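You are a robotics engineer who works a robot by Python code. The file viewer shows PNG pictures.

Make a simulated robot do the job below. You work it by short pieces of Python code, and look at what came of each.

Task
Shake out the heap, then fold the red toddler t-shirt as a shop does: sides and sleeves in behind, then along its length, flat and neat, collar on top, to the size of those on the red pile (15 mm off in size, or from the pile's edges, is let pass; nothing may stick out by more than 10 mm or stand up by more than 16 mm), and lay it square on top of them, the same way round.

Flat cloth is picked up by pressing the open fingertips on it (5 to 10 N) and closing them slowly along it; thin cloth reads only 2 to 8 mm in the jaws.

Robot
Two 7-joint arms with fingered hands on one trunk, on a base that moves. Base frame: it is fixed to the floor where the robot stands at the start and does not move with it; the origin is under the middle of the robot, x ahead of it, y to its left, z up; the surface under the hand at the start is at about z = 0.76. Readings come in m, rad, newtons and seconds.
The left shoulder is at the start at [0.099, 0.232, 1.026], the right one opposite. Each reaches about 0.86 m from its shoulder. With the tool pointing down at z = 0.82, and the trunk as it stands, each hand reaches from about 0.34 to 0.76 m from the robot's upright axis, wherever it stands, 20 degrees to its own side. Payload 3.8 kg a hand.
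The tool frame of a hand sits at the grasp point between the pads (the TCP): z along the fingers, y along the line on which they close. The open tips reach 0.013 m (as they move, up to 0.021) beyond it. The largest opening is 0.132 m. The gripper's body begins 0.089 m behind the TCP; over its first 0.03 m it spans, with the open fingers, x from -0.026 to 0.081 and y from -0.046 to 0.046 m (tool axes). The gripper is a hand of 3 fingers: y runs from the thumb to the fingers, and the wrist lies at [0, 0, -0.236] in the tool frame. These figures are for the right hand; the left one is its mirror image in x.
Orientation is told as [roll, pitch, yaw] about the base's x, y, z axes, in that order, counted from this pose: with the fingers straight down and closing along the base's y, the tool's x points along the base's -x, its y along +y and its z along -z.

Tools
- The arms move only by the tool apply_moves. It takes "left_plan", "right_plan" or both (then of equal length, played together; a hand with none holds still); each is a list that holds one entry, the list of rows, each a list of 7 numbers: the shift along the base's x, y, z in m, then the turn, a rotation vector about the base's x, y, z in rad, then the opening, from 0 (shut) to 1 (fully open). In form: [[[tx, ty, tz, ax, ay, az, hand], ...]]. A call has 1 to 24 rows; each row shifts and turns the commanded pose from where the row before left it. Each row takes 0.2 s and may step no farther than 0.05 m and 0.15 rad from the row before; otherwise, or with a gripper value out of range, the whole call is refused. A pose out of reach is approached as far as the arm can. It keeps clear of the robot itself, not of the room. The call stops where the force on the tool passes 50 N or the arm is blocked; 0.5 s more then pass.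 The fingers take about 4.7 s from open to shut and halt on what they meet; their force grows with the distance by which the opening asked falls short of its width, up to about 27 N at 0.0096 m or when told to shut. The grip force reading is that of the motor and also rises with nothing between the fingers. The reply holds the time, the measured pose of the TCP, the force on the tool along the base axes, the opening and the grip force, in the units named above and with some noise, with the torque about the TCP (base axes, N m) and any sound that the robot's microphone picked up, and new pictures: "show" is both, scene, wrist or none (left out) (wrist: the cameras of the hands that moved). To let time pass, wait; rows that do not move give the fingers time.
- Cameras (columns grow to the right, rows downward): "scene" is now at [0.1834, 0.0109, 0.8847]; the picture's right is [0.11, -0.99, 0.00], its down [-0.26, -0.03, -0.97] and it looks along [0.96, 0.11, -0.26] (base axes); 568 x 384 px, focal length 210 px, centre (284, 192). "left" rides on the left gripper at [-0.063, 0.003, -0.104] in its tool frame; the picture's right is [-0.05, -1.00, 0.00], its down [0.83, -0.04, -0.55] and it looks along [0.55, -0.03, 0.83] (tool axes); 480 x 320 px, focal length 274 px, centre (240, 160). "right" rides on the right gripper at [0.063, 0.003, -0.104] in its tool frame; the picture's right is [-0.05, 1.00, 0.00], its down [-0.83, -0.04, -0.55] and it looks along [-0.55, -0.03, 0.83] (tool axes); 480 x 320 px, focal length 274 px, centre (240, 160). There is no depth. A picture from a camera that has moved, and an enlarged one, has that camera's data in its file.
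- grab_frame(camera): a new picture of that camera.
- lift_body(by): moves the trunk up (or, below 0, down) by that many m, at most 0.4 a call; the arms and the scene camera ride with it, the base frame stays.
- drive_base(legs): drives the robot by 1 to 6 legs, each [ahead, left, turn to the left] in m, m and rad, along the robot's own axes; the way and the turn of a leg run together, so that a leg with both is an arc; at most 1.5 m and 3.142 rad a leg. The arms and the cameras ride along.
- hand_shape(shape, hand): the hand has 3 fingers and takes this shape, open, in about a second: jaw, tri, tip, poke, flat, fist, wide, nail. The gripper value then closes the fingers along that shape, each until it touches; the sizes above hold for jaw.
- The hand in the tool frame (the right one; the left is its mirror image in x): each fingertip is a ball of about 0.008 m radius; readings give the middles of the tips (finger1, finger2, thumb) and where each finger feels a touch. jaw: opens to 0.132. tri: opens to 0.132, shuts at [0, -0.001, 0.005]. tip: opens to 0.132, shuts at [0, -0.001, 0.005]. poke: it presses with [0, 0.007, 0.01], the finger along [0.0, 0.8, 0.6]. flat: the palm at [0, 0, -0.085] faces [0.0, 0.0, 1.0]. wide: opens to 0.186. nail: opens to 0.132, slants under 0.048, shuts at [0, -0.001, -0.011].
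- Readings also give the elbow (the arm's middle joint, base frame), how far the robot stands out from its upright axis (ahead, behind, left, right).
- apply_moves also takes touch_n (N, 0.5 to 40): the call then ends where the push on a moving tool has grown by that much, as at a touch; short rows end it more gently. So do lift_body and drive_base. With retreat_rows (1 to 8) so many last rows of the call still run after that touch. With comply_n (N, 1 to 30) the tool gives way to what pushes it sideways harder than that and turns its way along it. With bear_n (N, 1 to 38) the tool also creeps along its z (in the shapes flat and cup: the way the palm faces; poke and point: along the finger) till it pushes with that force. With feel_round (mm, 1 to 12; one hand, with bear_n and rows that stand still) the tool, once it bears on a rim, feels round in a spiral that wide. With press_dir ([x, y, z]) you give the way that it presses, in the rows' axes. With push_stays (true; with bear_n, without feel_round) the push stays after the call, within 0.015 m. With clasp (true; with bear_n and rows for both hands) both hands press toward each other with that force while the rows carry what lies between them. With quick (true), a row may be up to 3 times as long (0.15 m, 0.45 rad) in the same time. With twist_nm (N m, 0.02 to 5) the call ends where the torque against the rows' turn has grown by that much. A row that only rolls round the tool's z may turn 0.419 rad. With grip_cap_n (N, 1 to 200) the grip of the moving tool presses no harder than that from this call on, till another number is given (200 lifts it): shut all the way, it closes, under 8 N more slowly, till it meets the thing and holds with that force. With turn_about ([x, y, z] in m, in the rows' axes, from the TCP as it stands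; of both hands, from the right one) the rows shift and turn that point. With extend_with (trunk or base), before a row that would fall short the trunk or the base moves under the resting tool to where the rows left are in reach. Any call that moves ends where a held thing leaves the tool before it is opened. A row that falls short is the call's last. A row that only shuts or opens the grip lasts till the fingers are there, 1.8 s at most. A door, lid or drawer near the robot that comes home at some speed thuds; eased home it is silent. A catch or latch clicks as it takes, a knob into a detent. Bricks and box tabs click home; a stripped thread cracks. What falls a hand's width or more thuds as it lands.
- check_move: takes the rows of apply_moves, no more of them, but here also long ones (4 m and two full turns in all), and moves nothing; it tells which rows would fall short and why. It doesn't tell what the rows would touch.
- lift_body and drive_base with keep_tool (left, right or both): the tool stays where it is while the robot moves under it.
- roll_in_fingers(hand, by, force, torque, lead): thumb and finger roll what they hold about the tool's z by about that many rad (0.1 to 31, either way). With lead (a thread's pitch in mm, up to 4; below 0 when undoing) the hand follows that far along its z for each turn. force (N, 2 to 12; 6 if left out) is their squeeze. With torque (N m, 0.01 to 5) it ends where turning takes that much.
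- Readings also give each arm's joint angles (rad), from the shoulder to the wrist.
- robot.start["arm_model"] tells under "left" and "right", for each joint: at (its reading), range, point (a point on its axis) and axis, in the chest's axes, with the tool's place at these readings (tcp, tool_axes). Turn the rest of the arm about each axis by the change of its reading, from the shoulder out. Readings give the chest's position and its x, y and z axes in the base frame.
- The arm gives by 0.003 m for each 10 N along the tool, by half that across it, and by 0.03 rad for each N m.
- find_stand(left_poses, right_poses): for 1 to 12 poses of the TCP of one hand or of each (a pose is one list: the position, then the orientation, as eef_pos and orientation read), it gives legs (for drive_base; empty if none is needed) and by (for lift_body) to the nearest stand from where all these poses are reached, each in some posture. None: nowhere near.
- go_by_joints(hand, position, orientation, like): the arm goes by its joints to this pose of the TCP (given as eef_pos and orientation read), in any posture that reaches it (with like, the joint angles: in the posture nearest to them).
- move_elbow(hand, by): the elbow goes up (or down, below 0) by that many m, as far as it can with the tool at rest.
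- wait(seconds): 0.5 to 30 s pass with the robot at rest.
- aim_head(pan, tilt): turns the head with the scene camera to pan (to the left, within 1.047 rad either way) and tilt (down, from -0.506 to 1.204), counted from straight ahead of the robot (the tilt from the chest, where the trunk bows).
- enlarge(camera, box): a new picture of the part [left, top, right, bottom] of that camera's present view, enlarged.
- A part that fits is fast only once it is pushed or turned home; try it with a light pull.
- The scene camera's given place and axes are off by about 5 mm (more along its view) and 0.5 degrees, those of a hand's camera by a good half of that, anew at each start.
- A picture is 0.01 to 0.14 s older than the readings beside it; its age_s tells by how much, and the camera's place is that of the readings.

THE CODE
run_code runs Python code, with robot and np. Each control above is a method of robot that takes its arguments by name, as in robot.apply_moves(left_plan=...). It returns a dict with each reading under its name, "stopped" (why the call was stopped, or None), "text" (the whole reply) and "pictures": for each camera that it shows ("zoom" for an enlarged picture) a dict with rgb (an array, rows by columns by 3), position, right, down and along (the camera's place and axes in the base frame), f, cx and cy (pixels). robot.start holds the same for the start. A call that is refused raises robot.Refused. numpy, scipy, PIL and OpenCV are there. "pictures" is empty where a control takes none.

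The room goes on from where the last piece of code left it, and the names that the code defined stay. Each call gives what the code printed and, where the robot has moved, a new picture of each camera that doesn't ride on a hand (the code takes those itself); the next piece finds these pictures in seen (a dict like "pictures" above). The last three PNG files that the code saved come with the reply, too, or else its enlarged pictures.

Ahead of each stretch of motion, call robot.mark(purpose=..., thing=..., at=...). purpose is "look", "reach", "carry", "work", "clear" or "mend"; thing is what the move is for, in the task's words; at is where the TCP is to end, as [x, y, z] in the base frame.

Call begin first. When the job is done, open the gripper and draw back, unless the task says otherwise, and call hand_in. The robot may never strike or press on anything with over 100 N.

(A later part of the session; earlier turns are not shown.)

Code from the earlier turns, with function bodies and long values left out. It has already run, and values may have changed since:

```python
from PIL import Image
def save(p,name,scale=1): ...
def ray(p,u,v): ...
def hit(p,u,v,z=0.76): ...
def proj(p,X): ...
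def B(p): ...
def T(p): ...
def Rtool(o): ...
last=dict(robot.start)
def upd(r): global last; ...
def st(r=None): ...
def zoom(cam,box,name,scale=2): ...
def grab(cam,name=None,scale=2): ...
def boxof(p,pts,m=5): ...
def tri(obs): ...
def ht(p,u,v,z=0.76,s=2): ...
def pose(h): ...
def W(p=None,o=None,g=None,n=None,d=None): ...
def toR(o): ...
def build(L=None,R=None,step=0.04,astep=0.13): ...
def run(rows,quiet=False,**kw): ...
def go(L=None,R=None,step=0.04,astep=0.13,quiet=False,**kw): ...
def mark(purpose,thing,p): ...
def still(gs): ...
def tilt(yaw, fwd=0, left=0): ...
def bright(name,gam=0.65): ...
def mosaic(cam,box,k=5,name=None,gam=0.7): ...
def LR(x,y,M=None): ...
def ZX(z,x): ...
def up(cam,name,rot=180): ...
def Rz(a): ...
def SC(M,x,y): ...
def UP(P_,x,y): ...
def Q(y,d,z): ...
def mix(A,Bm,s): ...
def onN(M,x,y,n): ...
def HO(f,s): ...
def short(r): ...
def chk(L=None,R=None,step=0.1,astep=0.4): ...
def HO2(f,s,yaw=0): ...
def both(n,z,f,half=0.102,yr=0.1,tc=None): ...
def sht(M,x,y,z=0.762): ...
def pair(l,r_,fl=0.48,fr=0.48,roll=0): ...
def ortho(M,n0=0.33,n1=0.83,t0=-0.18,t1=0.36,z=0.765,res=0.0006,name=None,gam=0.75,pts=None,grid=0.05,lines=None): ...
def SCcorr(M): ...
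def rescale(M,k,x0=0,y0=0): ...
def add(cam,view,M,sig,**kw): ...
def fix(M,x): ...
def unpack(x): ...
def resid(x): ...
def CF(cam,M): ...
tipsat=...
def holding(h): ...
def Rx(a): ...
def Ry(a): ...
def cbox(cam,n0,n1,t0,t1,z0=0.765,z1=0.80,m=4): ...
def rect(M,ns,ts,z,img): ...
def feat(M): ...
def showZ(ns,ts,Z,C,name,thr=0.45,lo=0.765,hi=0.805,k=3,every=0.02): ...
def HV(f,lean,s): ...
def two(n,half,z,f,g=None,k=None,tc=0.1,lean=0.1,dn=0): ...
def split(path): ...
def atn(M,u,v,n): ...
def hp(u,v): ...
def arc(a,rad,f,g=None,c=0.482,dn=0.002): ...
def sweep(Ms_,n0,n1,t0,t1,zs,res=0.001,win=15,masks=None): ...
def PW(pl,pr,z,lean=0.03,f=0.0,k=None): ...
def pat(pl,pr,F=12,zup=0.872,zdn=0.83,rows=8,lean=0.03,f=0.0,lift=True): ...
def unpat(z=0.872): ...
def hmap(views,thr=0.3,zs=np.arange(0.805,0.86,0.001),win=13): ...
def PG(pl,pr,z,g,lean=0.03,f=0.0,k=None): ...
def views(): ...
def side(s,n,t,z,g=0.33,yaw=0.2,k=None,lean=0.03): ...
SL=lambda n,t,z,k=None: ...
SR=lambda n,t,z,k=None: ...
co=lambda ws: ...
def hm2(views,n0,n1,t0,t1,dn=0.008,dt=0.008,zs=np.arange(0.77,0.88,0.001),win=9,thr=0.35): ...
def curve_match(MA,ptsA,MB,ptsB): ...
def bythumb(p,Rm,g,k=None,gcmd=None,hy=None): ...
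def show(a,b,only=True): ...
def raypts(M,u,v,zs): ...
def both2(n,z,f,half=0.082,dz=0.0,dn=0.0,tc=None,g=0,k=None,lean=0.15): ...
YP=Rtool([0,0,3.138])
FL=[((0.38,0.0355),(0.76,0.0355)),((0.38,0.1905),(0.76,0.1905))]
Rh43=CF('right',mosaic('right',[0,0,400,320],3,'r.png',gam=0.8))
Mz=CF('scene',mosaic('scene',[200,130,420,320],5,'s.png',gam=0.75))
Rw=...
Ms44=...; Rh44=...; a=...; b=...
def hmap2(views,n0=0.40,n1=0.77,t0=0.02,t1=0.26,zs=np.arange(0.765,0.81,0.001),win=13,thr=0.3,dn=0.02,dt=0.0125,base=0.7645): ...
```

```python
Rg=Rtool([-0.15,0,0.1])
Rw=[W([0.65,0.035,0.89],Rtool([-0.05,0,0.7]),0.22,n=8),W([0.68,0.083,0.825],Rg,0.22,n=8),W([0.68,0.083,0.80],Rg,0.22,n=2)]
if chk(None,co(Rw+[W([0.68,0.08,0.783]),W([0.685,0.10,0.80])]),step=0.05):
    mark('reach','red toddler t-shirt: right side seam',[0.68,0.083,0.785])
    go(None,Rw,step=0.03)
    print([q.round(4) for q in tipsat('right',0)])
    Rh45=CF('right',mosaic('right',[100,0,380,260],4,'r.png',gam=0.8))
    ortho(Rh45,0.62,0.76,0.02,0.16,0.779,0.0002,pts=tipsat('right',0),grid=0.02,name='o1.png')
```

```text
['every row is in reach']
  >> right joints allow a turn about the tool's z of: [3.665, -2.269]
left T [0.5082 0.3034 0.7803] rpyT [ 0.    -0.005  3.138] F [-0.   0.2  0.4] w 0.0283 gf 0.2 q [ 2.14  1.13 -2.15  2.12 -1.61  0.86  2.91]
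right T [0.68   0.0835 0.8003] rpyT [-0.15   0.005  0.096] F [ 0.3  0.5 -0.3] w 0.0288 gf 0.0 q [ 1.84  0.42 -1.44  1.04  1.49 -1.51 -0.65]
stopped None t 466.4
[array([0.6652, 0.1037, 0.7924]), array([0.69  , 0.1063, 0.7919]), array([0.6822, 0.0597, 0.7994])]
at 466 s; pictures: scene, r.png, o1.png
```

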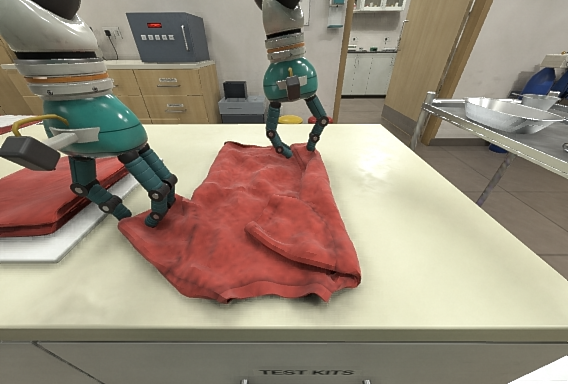

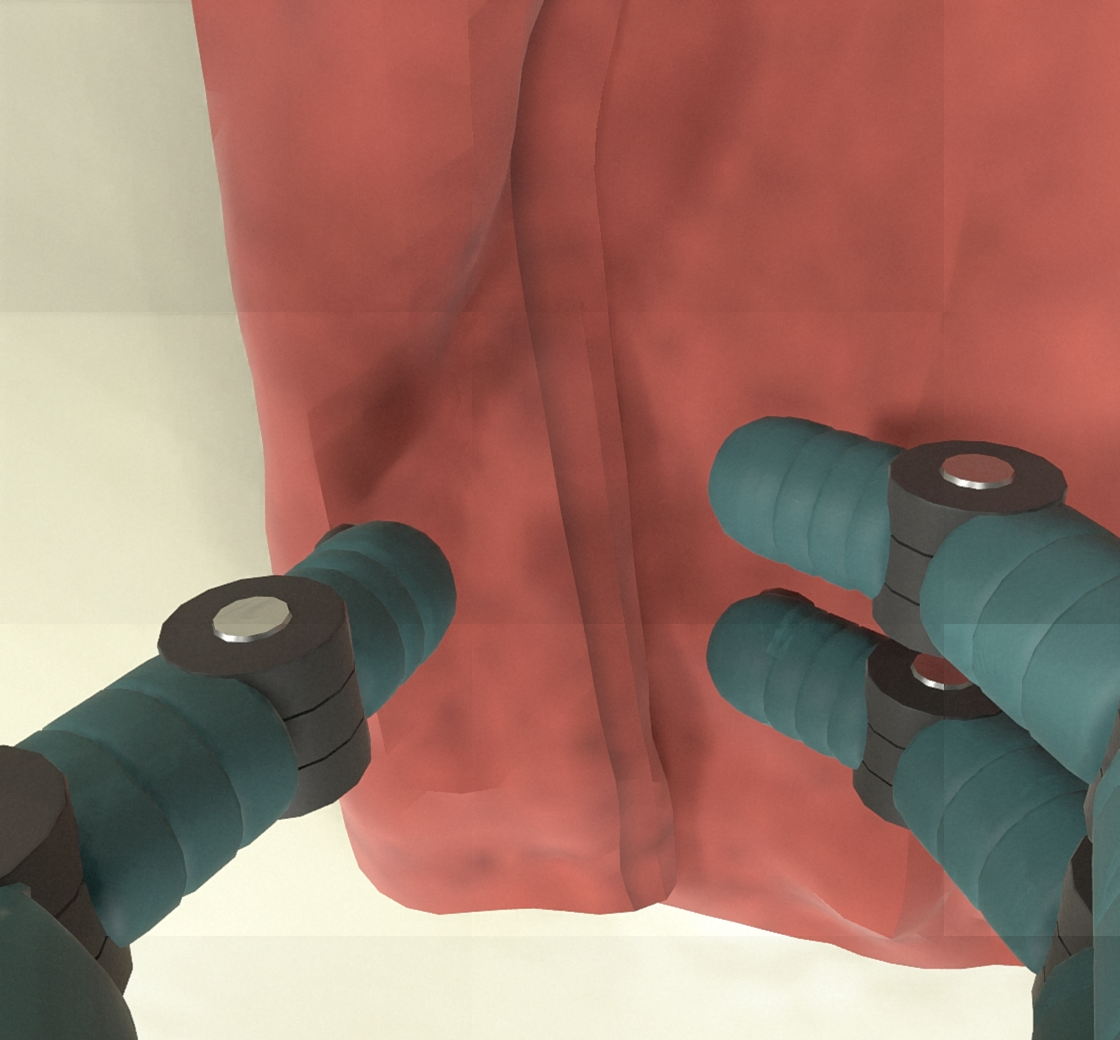

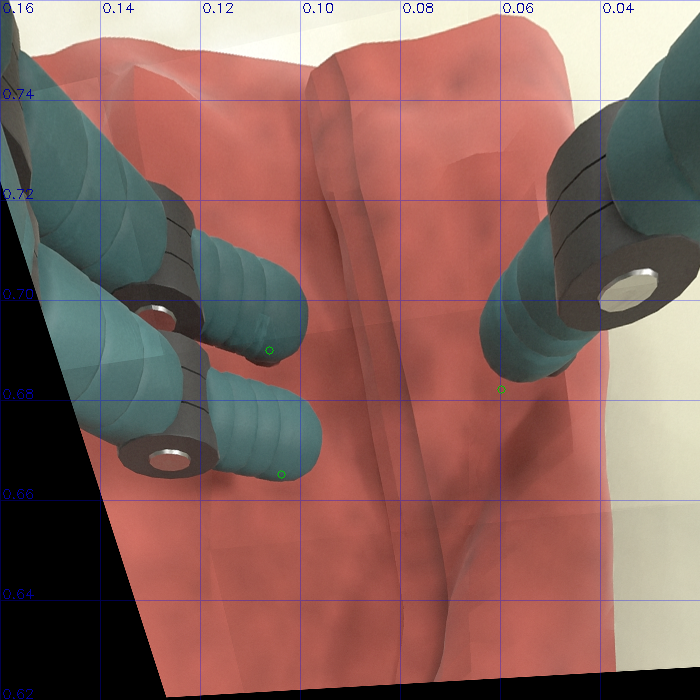

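```python
Rw=[W([0.670,0.0865,0.7845],Rg,0.22,n=3)]+[W([0.670,0.0865-0.0165*k/6,0.7845-0.002*k/6],None,max(0,0.22*(1-k/6))) for k in range(1,7)]+[W(None,None,0,n=4)]
mark('work','red toddler t-shirt: pinch the right side seam',Rw[-2]['p'])
go(None,Rw,quiet=True);print(holding('right'),last['right_gripper_force'],T(last['right_contact_force']).round(1))
if holding('right')[0]<-0.003:
    go(None,[W([0.670,0.074,0.795],None,0,n=2),W([0.671,0.083,0.797],Rtool([-0.2,0,0.05]),0,n=2)],quiet=True)
print(holding('right'))
Rh46=CF('right',mosaic('right',[100,0,380,260],4,'r.png',gam=0.8))
Mz=CF('scene',mosaic('scene',[240,125,370,230],6,'s.png',gam=0.75))
```

```text
>> right joints allow a turn about the tool's z of: [3.665, -2.269] | stopped in row 11 (right hand): the held thing left the tool; the commanded pose is now the measured one
(-0.0026, 0.0067) 0.1 [ 0.5  0.6 -0.5]
(-0.0026, 0.0067)
at 469 s; pictures: scene, r.png, s.png
```

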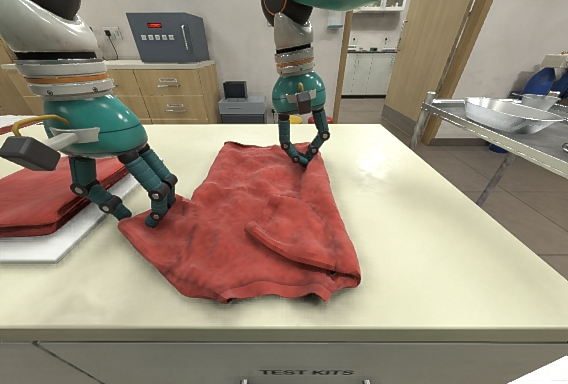

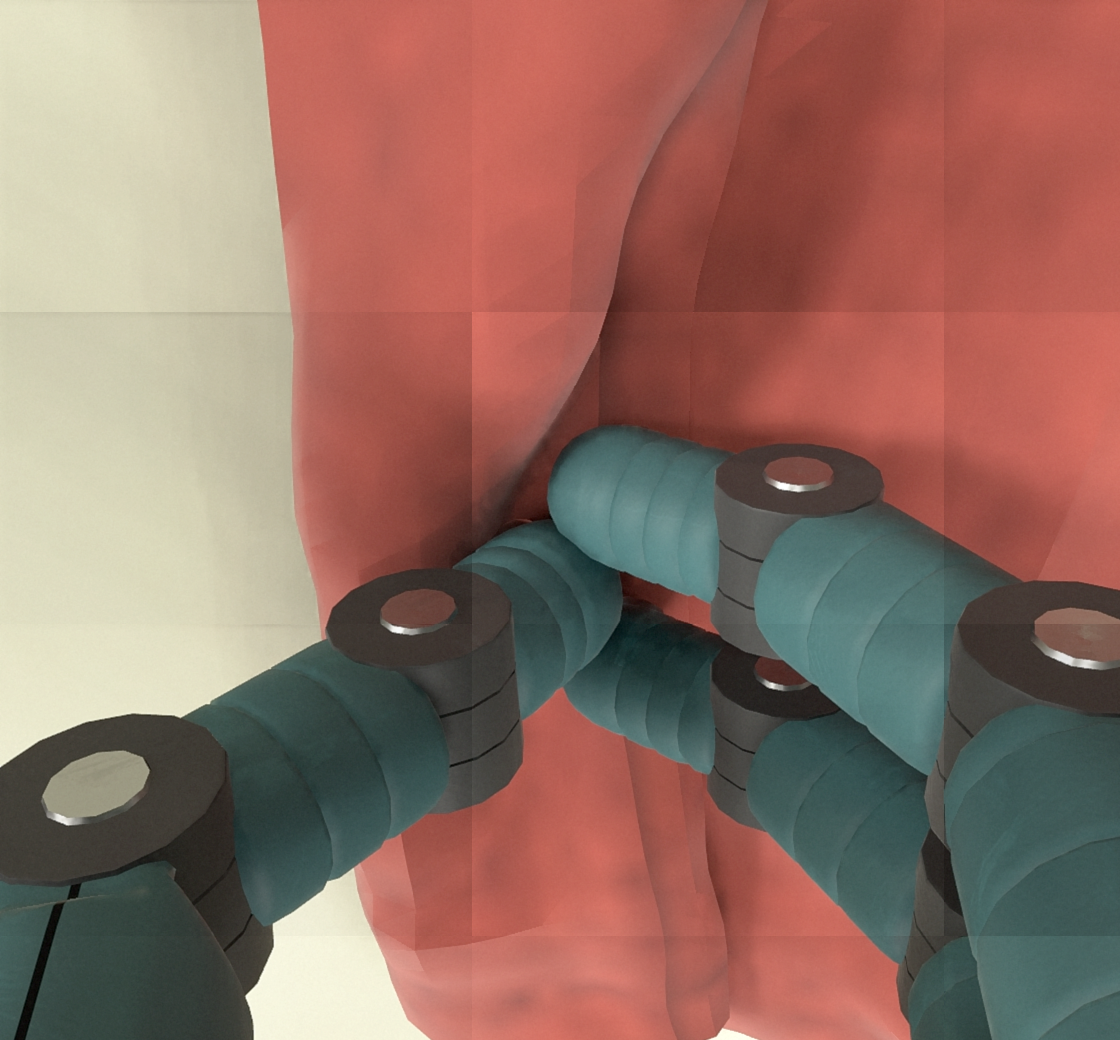

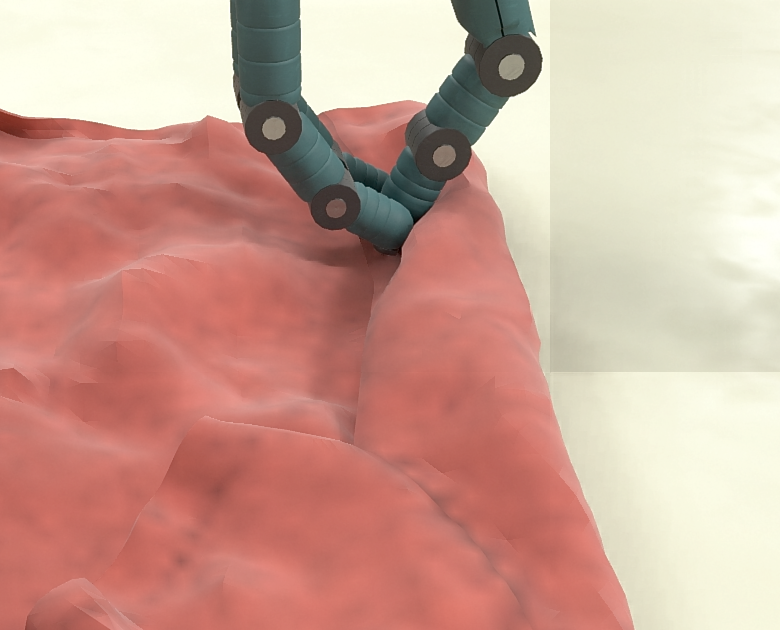

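```python
R0_=Rtool([0,0,0.05])
Rw=[W([0.668,0.072,0.80],None,0,n=2),W([0.64,0.070,0.815],R0_,0,n=2),W([0.612,0.069,0.805],R0_,0,n=2),W([0.610,0.066,0.789],R0_,0,n=2),W([0.610,0.055,0.785],R0_,0,n=3)]
mark('work','red toddler t-shirt: flatten the right flap',[0.61,0.055,0.78])
go(None,Rw,quiet=True)
Mz0=CF('scene',mosaic('scene',[240,125,370,230],6,'s0.png',gam=0.75))
go(None,[W([0.610,0.054,0.775])],step=0.003,touch_n=5,quiet=True);print(pose('right')[0],T(last['right_contact_force']).round(1))
go(None,[W([0.610,0.054,0.825],n=3)],quiet=True)
Mz=CF('scene',mosaic('scene',[240,125,370,230],6,'s.png',gam=0.75))
Rh47=CF('right',mosaic('right',[60,0,380,260],3,'r.png',gam=0.8))
```

```text
>> right joints allow a turn about the tool's z of: [3.665, -2.618]
  >> right joints allow a turn about the tool's z of: [3.665, -2.618]
[0.6108 0.0546 0.7773] [-0.4  0.9  3.7]
  >> right joints allow a turn about the tool's z of: [3.316, -2.618]
at 477 s; pictures: scene, s0.png, s.png, r.png
```

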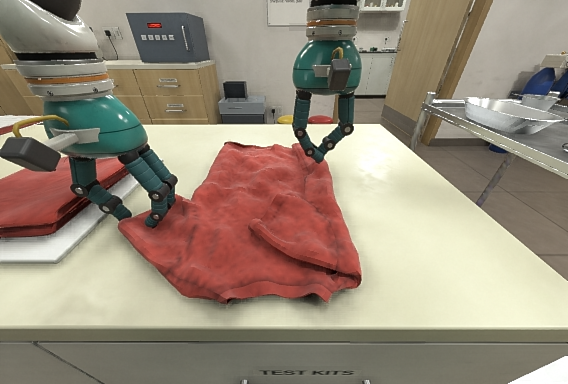

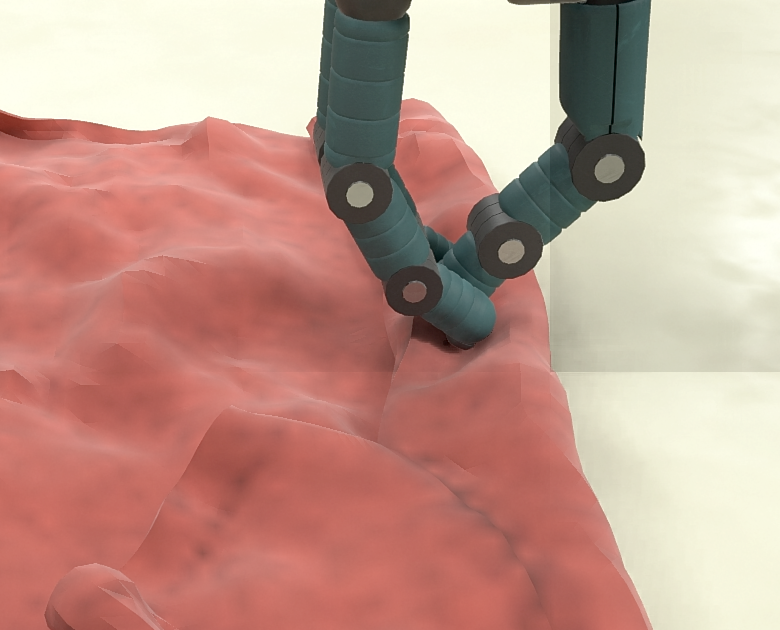

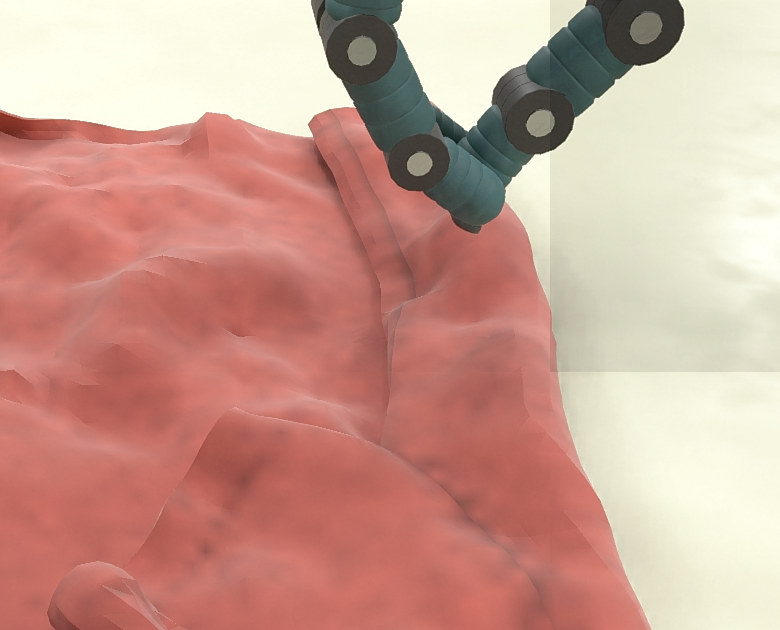

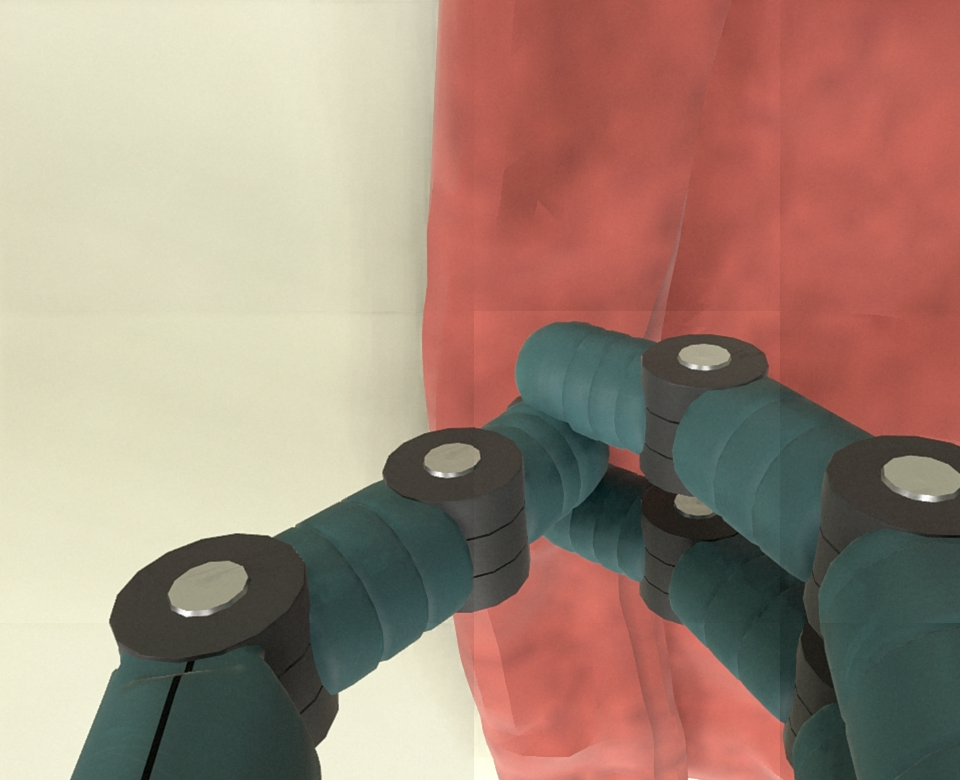

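```python
r=upd(robot.grab_frame(camera='scene'));st()
mark('work','red toddler t-shirt: pinch the left sleeve end',[0.508,0.303,0.776])
gs=[0.21]*4+[0.15,0.08,0.0,0.0,0.0]
r=run({'left':still(gs)},bear_n=6)
print(holding('left'),last['left_gripper_force'])
Lh48=CF('left',mosaic('left',[100,0,380,260],3,'l.png',gam=0.8))
Ms48=CF('scene',mosaic('scene',[90,130,420,320],4,'s.png',gam=0.75))
ortho(Ms48,0.36,0.80,-0.04,0.34,z=0.776,grid=0.02,res=0.0005,lines=FL,name='o1.png');None
```

```text
left T [0.5081 0.3034 0.7802] rpyT [ 0.    -0.005  3.138] F [0.1 0.2 0.5] w 0.0283 gf 0.1 q [ 2.14  1.13 -2.15  2.12 -1.61  0.86  2.91]
right T [0.6095 0.0538 0.8231] rpyT [ 0.003 -0.004  0.054] F [ 0.4  0.5 -0.5] w 0.0 gf 21.6 q [ 1.76  0.74 -1.35  1.6   1.5  -1.45 -0.38]
stopped None t 477.0
  >> left joints allow a turn about the tool's z of: [5.934, 0.0]
left T [0.5085 0.3023 0.7748] rpyT [ 0.003 -0.005  3.138] F [-0.3 -1.   5.4] w 0.0034 gf 26.9 q [ 2.13  1.12 -2.15  2.11 -1.62  0.85  2.92]
right T [0.6093 0.0536 0.8227] rpyT [ 0.003 -0.002  0.054] F [ 0.3  0.6 -0.5] w 0.0 gf 16.8 q [ 1.76  0.74 -1.35  1.6   1.5  -1.45 -0.38]
stopped None t 480.6
(-0.0026, 0.005849999999999999) 26.9
at 481 s; pictures: scene, l.png, s.png, o1.png
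```

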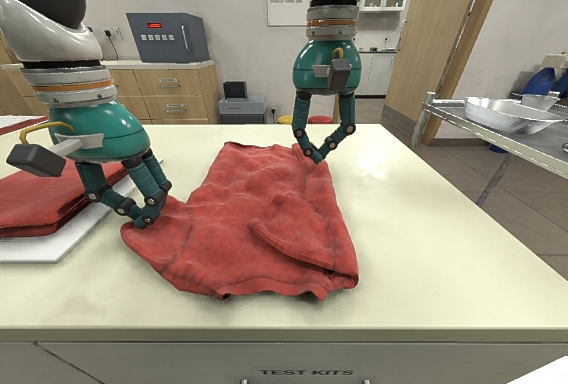

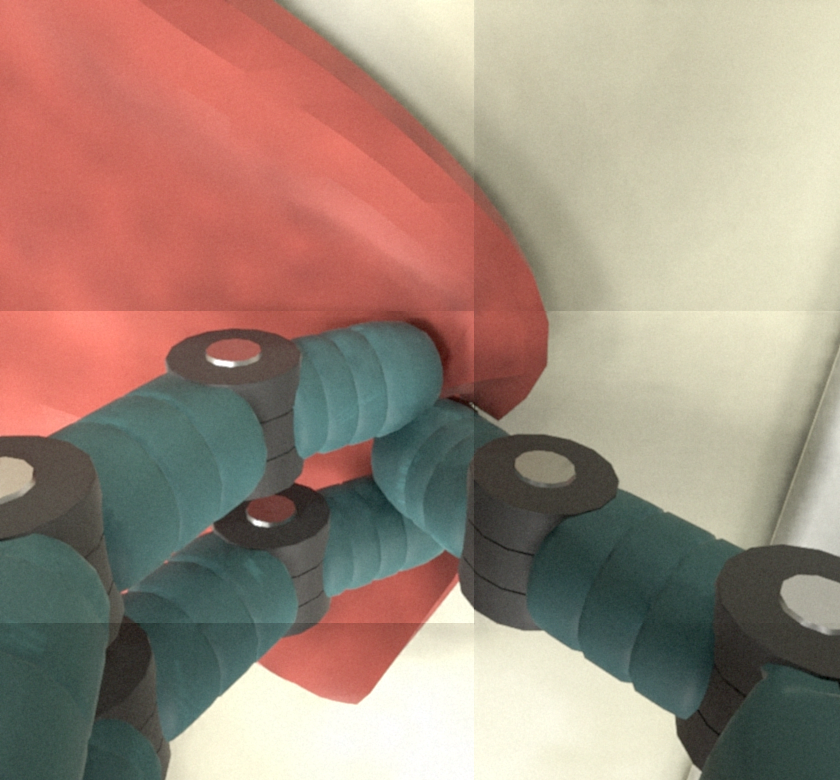

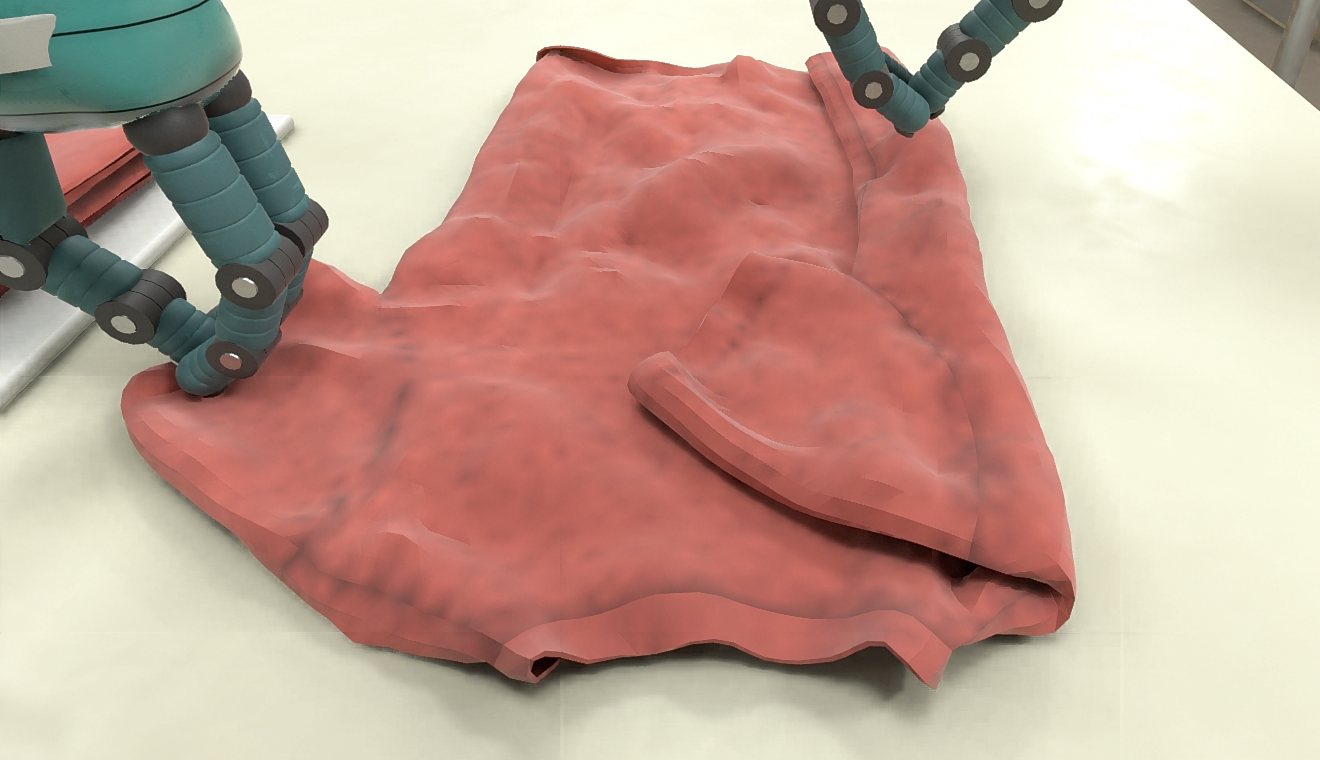

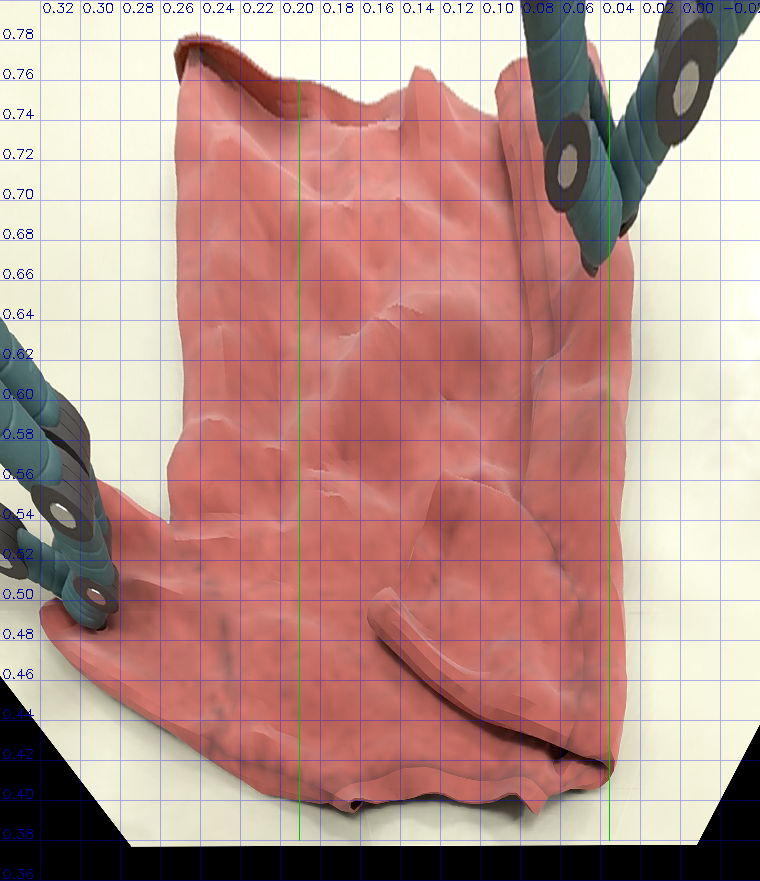

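```python
mark('work','red toddler t-shirt: fold the left side and sleeve in',[0.508,0.085,0.80])
Lw=[W([0.508,0.297,0.797],Rx(-0.05)@YP,0,n=3)]
Rw=[W([0.61,0.03,0.86],Rtool([0,0,0.3]),0.3,n=3)]
go(Lw,Rw,quiet=True);print(holding('left'),last['left_gripper_force'])
Lh49=CF('left',mosaic('left',[100,0,380,260],3,'l.png',gam=0.8))
Mz=CF('scene',mosaic('scene',[100,160,230,300],6,'s.png',gam=0.75))
```

```text
>> left joints allow a turn about the tool's z of: [5.76, -0.175] | right joints allow a turn about the tool's z of: [3.665, -2.269]
(-0.0006, 0.0030499999999999998) 26.9
at 482 s; pictures: scene, l.png, s.png
```

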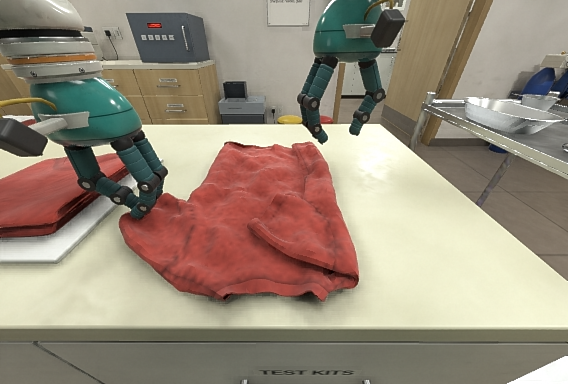

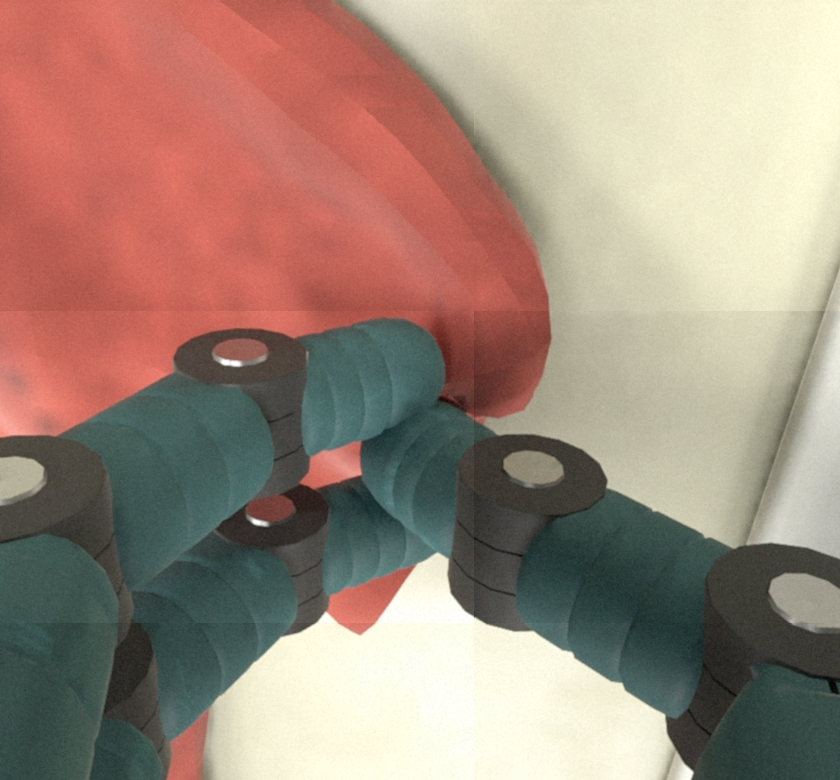

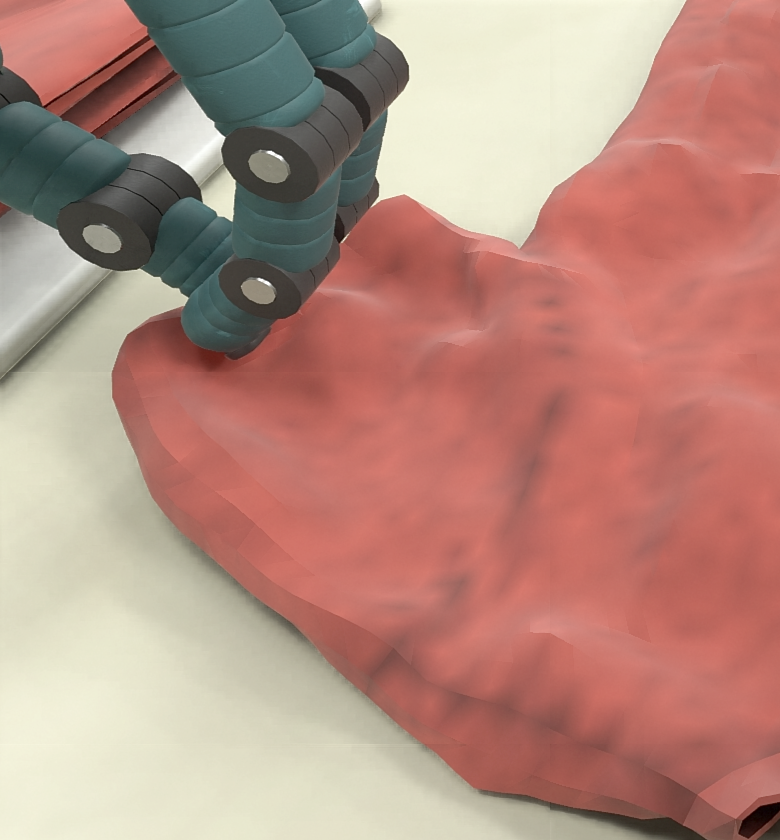

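```python
Lw=[W([0.508,0.262,0.838],Rx(0.0)@YP),W([0.508,0.205,0.858],Rx(0.12)@YP),W([0.508,0.15,0.85],Rx(0.25)@YP),W([0.508,0.115,0.828],Rx(0.35)@YP),W([0.508,0.095,0.810],Rx(0.42)@YP)]
Rw=[W([0.61,-0.03,0.91],Rtool([0,0,0.8]),0.6),W([0.61,-0.09,0.96],Rtool([0,0,1.3]),0.9),W([0.61,-0.13,0.98],ZX([0.05,0,-1],[0,-1,0]),0.9),W(None,None,0.9),W(None,None,0.9)]
if chk(co(Lw+[W([0.508,0.07,0.795],Rx(0.45)@YP)]),co(Rw+[W()]),step=0.05):
    go(Lw,Rw,step=0.02);print(holding('left'))
    Ms50=CF('scene',mosaic('scene',[170,125,420,320],5,'s.png',gam=0.75));Lh50=CF('left',mosaic('left',[0,0,480,320],2,'l.png',gam=0.8))
    a=ortho(Ms50,0.36,0.80,-0.02,0.28,z=0.776,lines=FL,grid=0.02,res=0.0005)
    b=ortho(Lh50,0.36,0.80,-0.02,0.28,z=0.776,lines=FL,grid=0.02,res=0.0005)
    Image.fromarray(np.hstack([a,b])).save('o1.png')
```

```text
['every row is in reach']
  >> left joints allow a turn about the tool's z of: [6.109, -0.349] | right joints allow a turn about the tool's z of: [5.236, -0.698]
left T [0.508  0.0939 0.8098] rpyT [-0.419 -0.002  3.14 ] F [0.1 0.2 0.1] w 0.0 gf 26.9 q [ 2.44  0.15 -2.18  1.52 -0.96  1.14  3.01]
right T [ 0.6096 -0.1291  0.9793] rpyT [-0.051 -0.002  1.567] F [ 0.4  0.6 -0.2] w 0.1193 gf 0.2 q [ 1.84  1.28 -1.16  1.8   1.72 -1.65 -2.19]
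stopped None t 485.4
(0.002, -0.00435)
at 486 s; pictures: scene, s.png, l.png, o1.png
```

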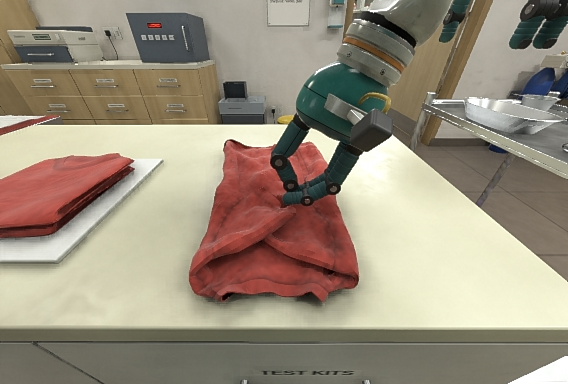

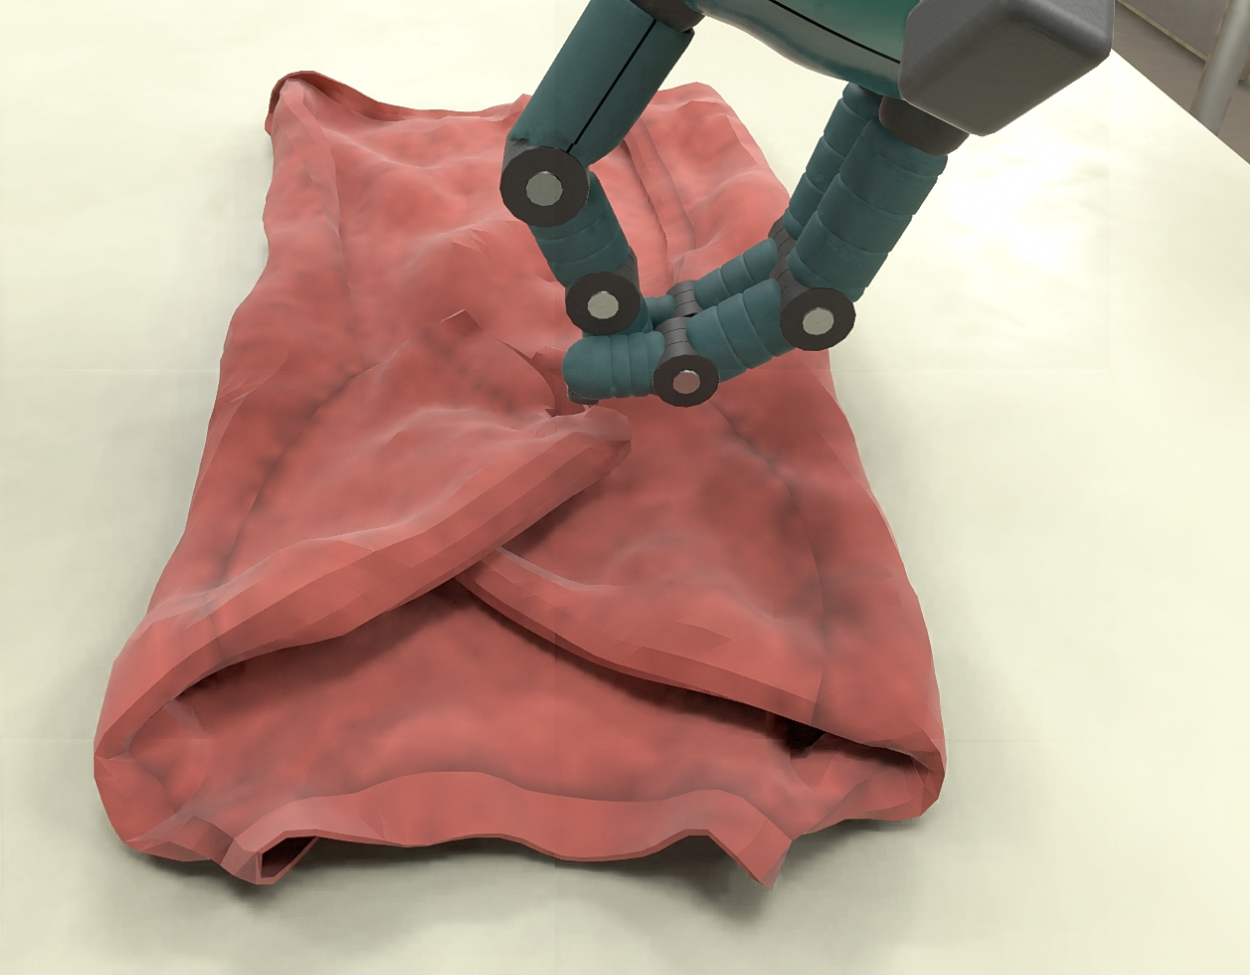

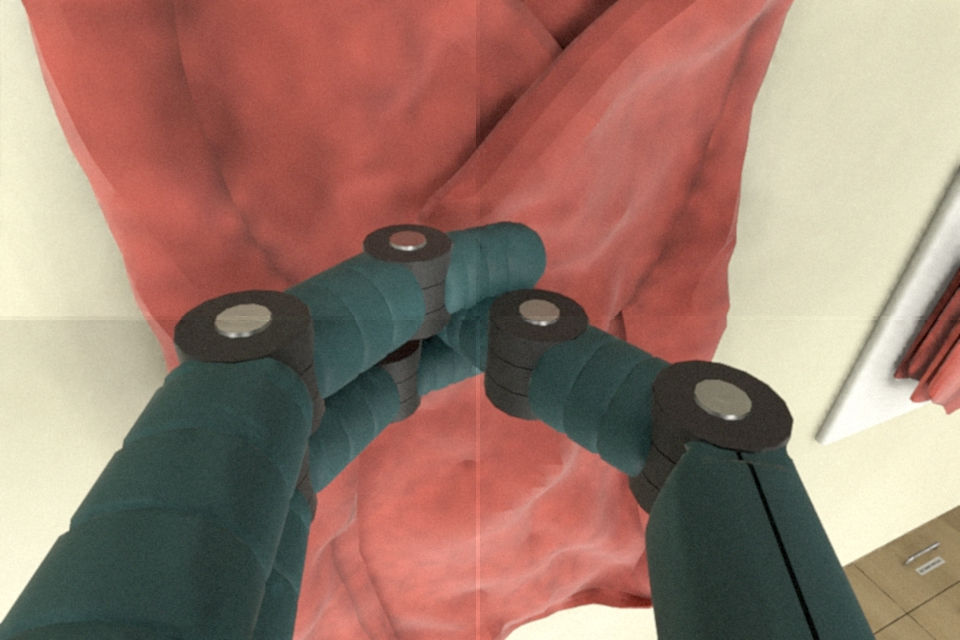

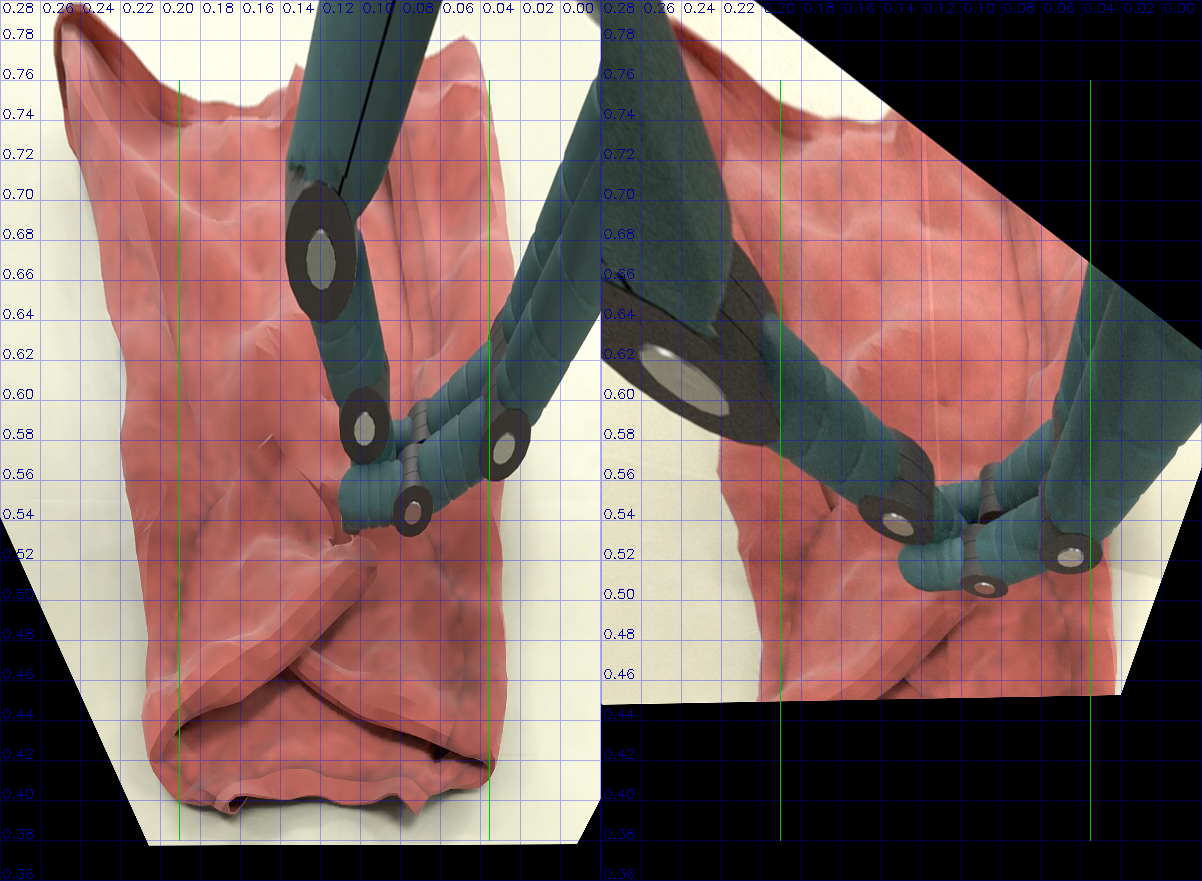

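```python
Mz=CF('scene',mosaic('scene',[250,180,330,235],6,None,gam=0.7));Image.fromarray(((Mz['rgb']/255.)**0.7*255).astype(np.uint8)).resize((960,660),Image.LANCZOS).save('s.png')
Rh50=CF('right',mosaic('right',[90,90,430,290],4,'r.png',gam=0.8))
print([q.round(4) for q in tipsat('left',0)])
```

```text
[array([0.4952, 0.0988, 0.813 ]), array([0.5204, 0.094 , 0.8072]), array([0.5076, 0.0916, 0.8102])]
at 486 s; pictures: s.png, r.png
```

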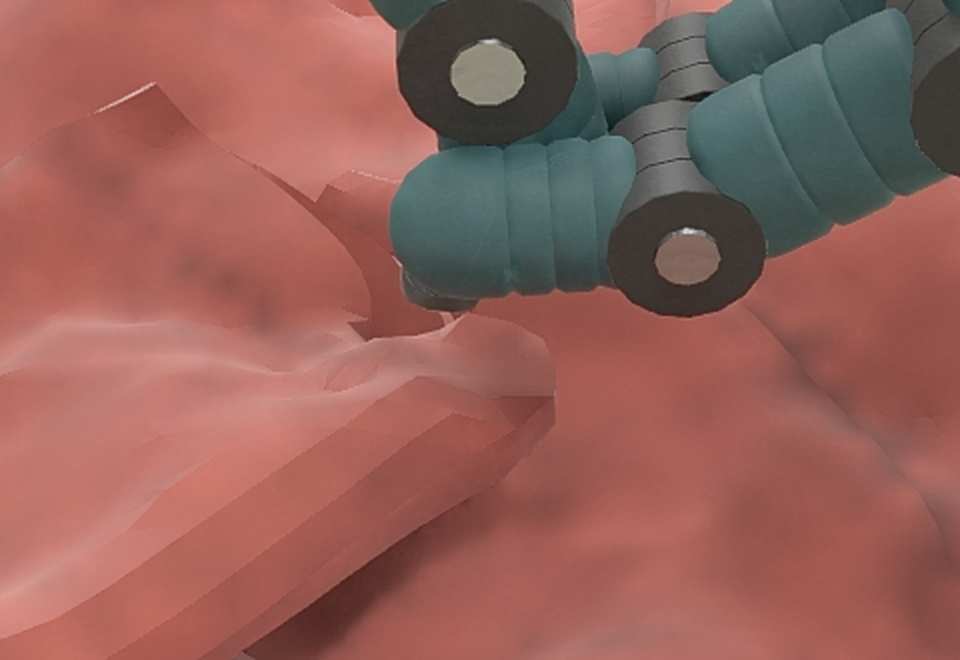

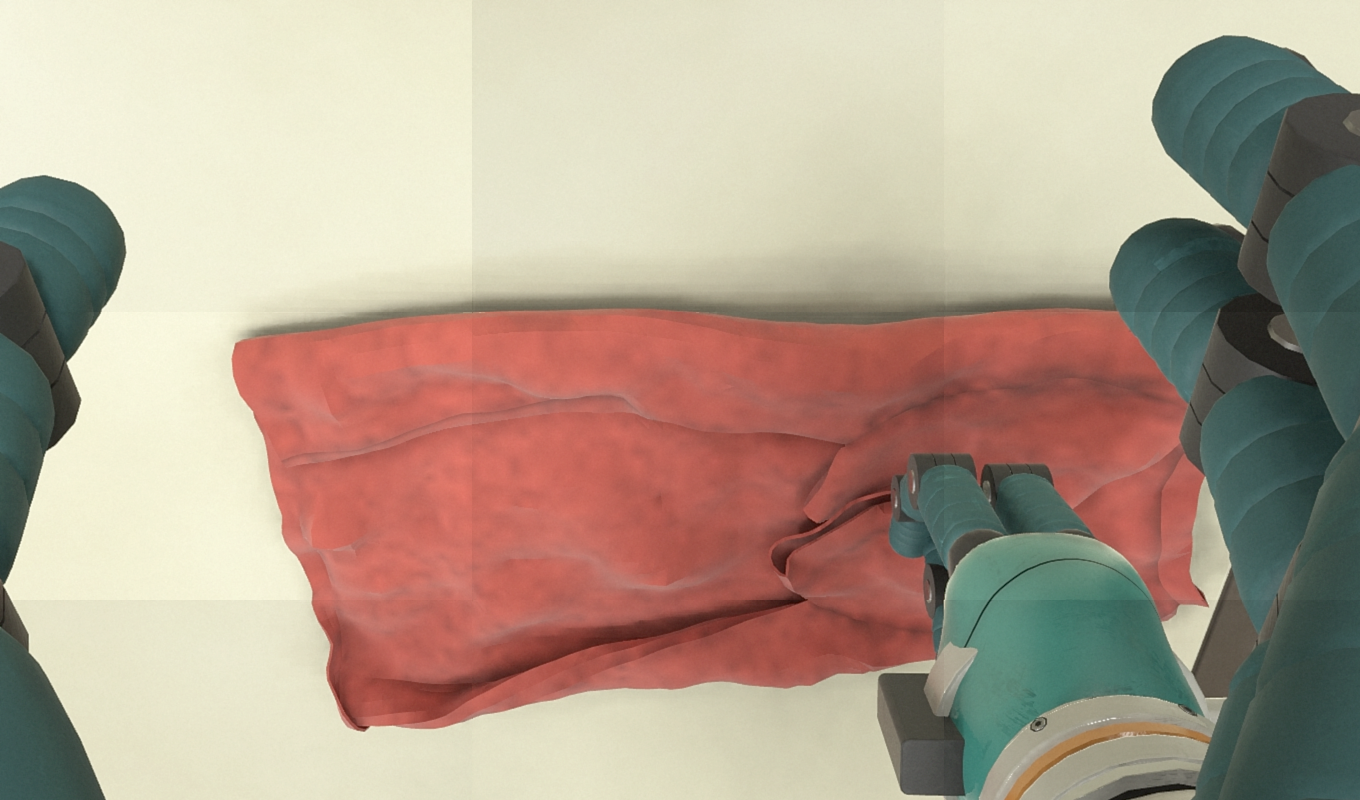

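```python
print('cuff far',tri([(Ms50,466,311),(Rh50,773,555)]))
print('R cuff far',tri([(Ms50,540,348),(Rh50,803,515)]))
curve_match(Ms50,[(466,311),(480,333),(500,343),(530,362),(548,385),(552,412)],Rh50,[(772,556),(782,548),(800,540),(830,522),(860,505),(890,497)])
print('hem corner',tri([(Ms50,300,72),(Rh50,352,722)]),tri([(Ms50,267,128),(Rh50,366,730)]))
print('underarm',tri([(Ms50,365,368),(Rh50,806,600)]))
print('tip',tri([(Ms50,630,442),(Lh50,422,212)]))
Rz_=CF('right',mosaic('right',[155,235,235,285],6,None));Image.fromarray(((Rz_['rgb']/255.)**0.7*255).astype(np.uint8)).resize((960,600),Image.LANCZOS).save('r.png')
Sz_=CF('scene',mosaic('scene',[205,130,275,190],6,None));Image.fromarray(((Sz_['rgb']/255.)**0.7*255).astype(np.uint8)).resize((840,720),Image.LANCZOS).save('s.png')
```

```text
cuff far (array([0.5684, 0.1402, 0.7829]), array([0.0025, 0.0025]))
R cuff far (array([0.5566, 0.1182, 0.7794]), array([0.0001, 0.0001]))
(466, 311) [772. 556.] [0.5687 0.1403 0.7829] [0.0023 0.0023]
(480, 333) [780. 550.] [0.5646 0.1373 0.7794] [0. 0.]
(500, 343) [800. 540.] [0.5572 0.1304 0.7808] [0. 0.]
(530, 362) [828. 523.] [0.5471 0.1209 0.781 ] [0. 0.]
(548, 385) [852. 509.] [0.5381 0.1153 0.7792] [0.0001 0.0001]
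(552, 412) [875. 501.] [0.5293 0.114  0.7762] [0. 0.]
hem corner (array([0.7499, 0.2321, 0.7941]), array([0.0001, 0.0001])) (array([0.7497, 0.2549, 0.774 ]), array([0.0075, 0.0075]))
underarm (array([0.5522, 0.1721, 0.775 ]), array([0.0001, 0.0001]))
tip (array([0.4939, 0.0903, 0.7923]), array([0.0038, 0.0038]))
at 486 s; pictures: r.png, s.png
```

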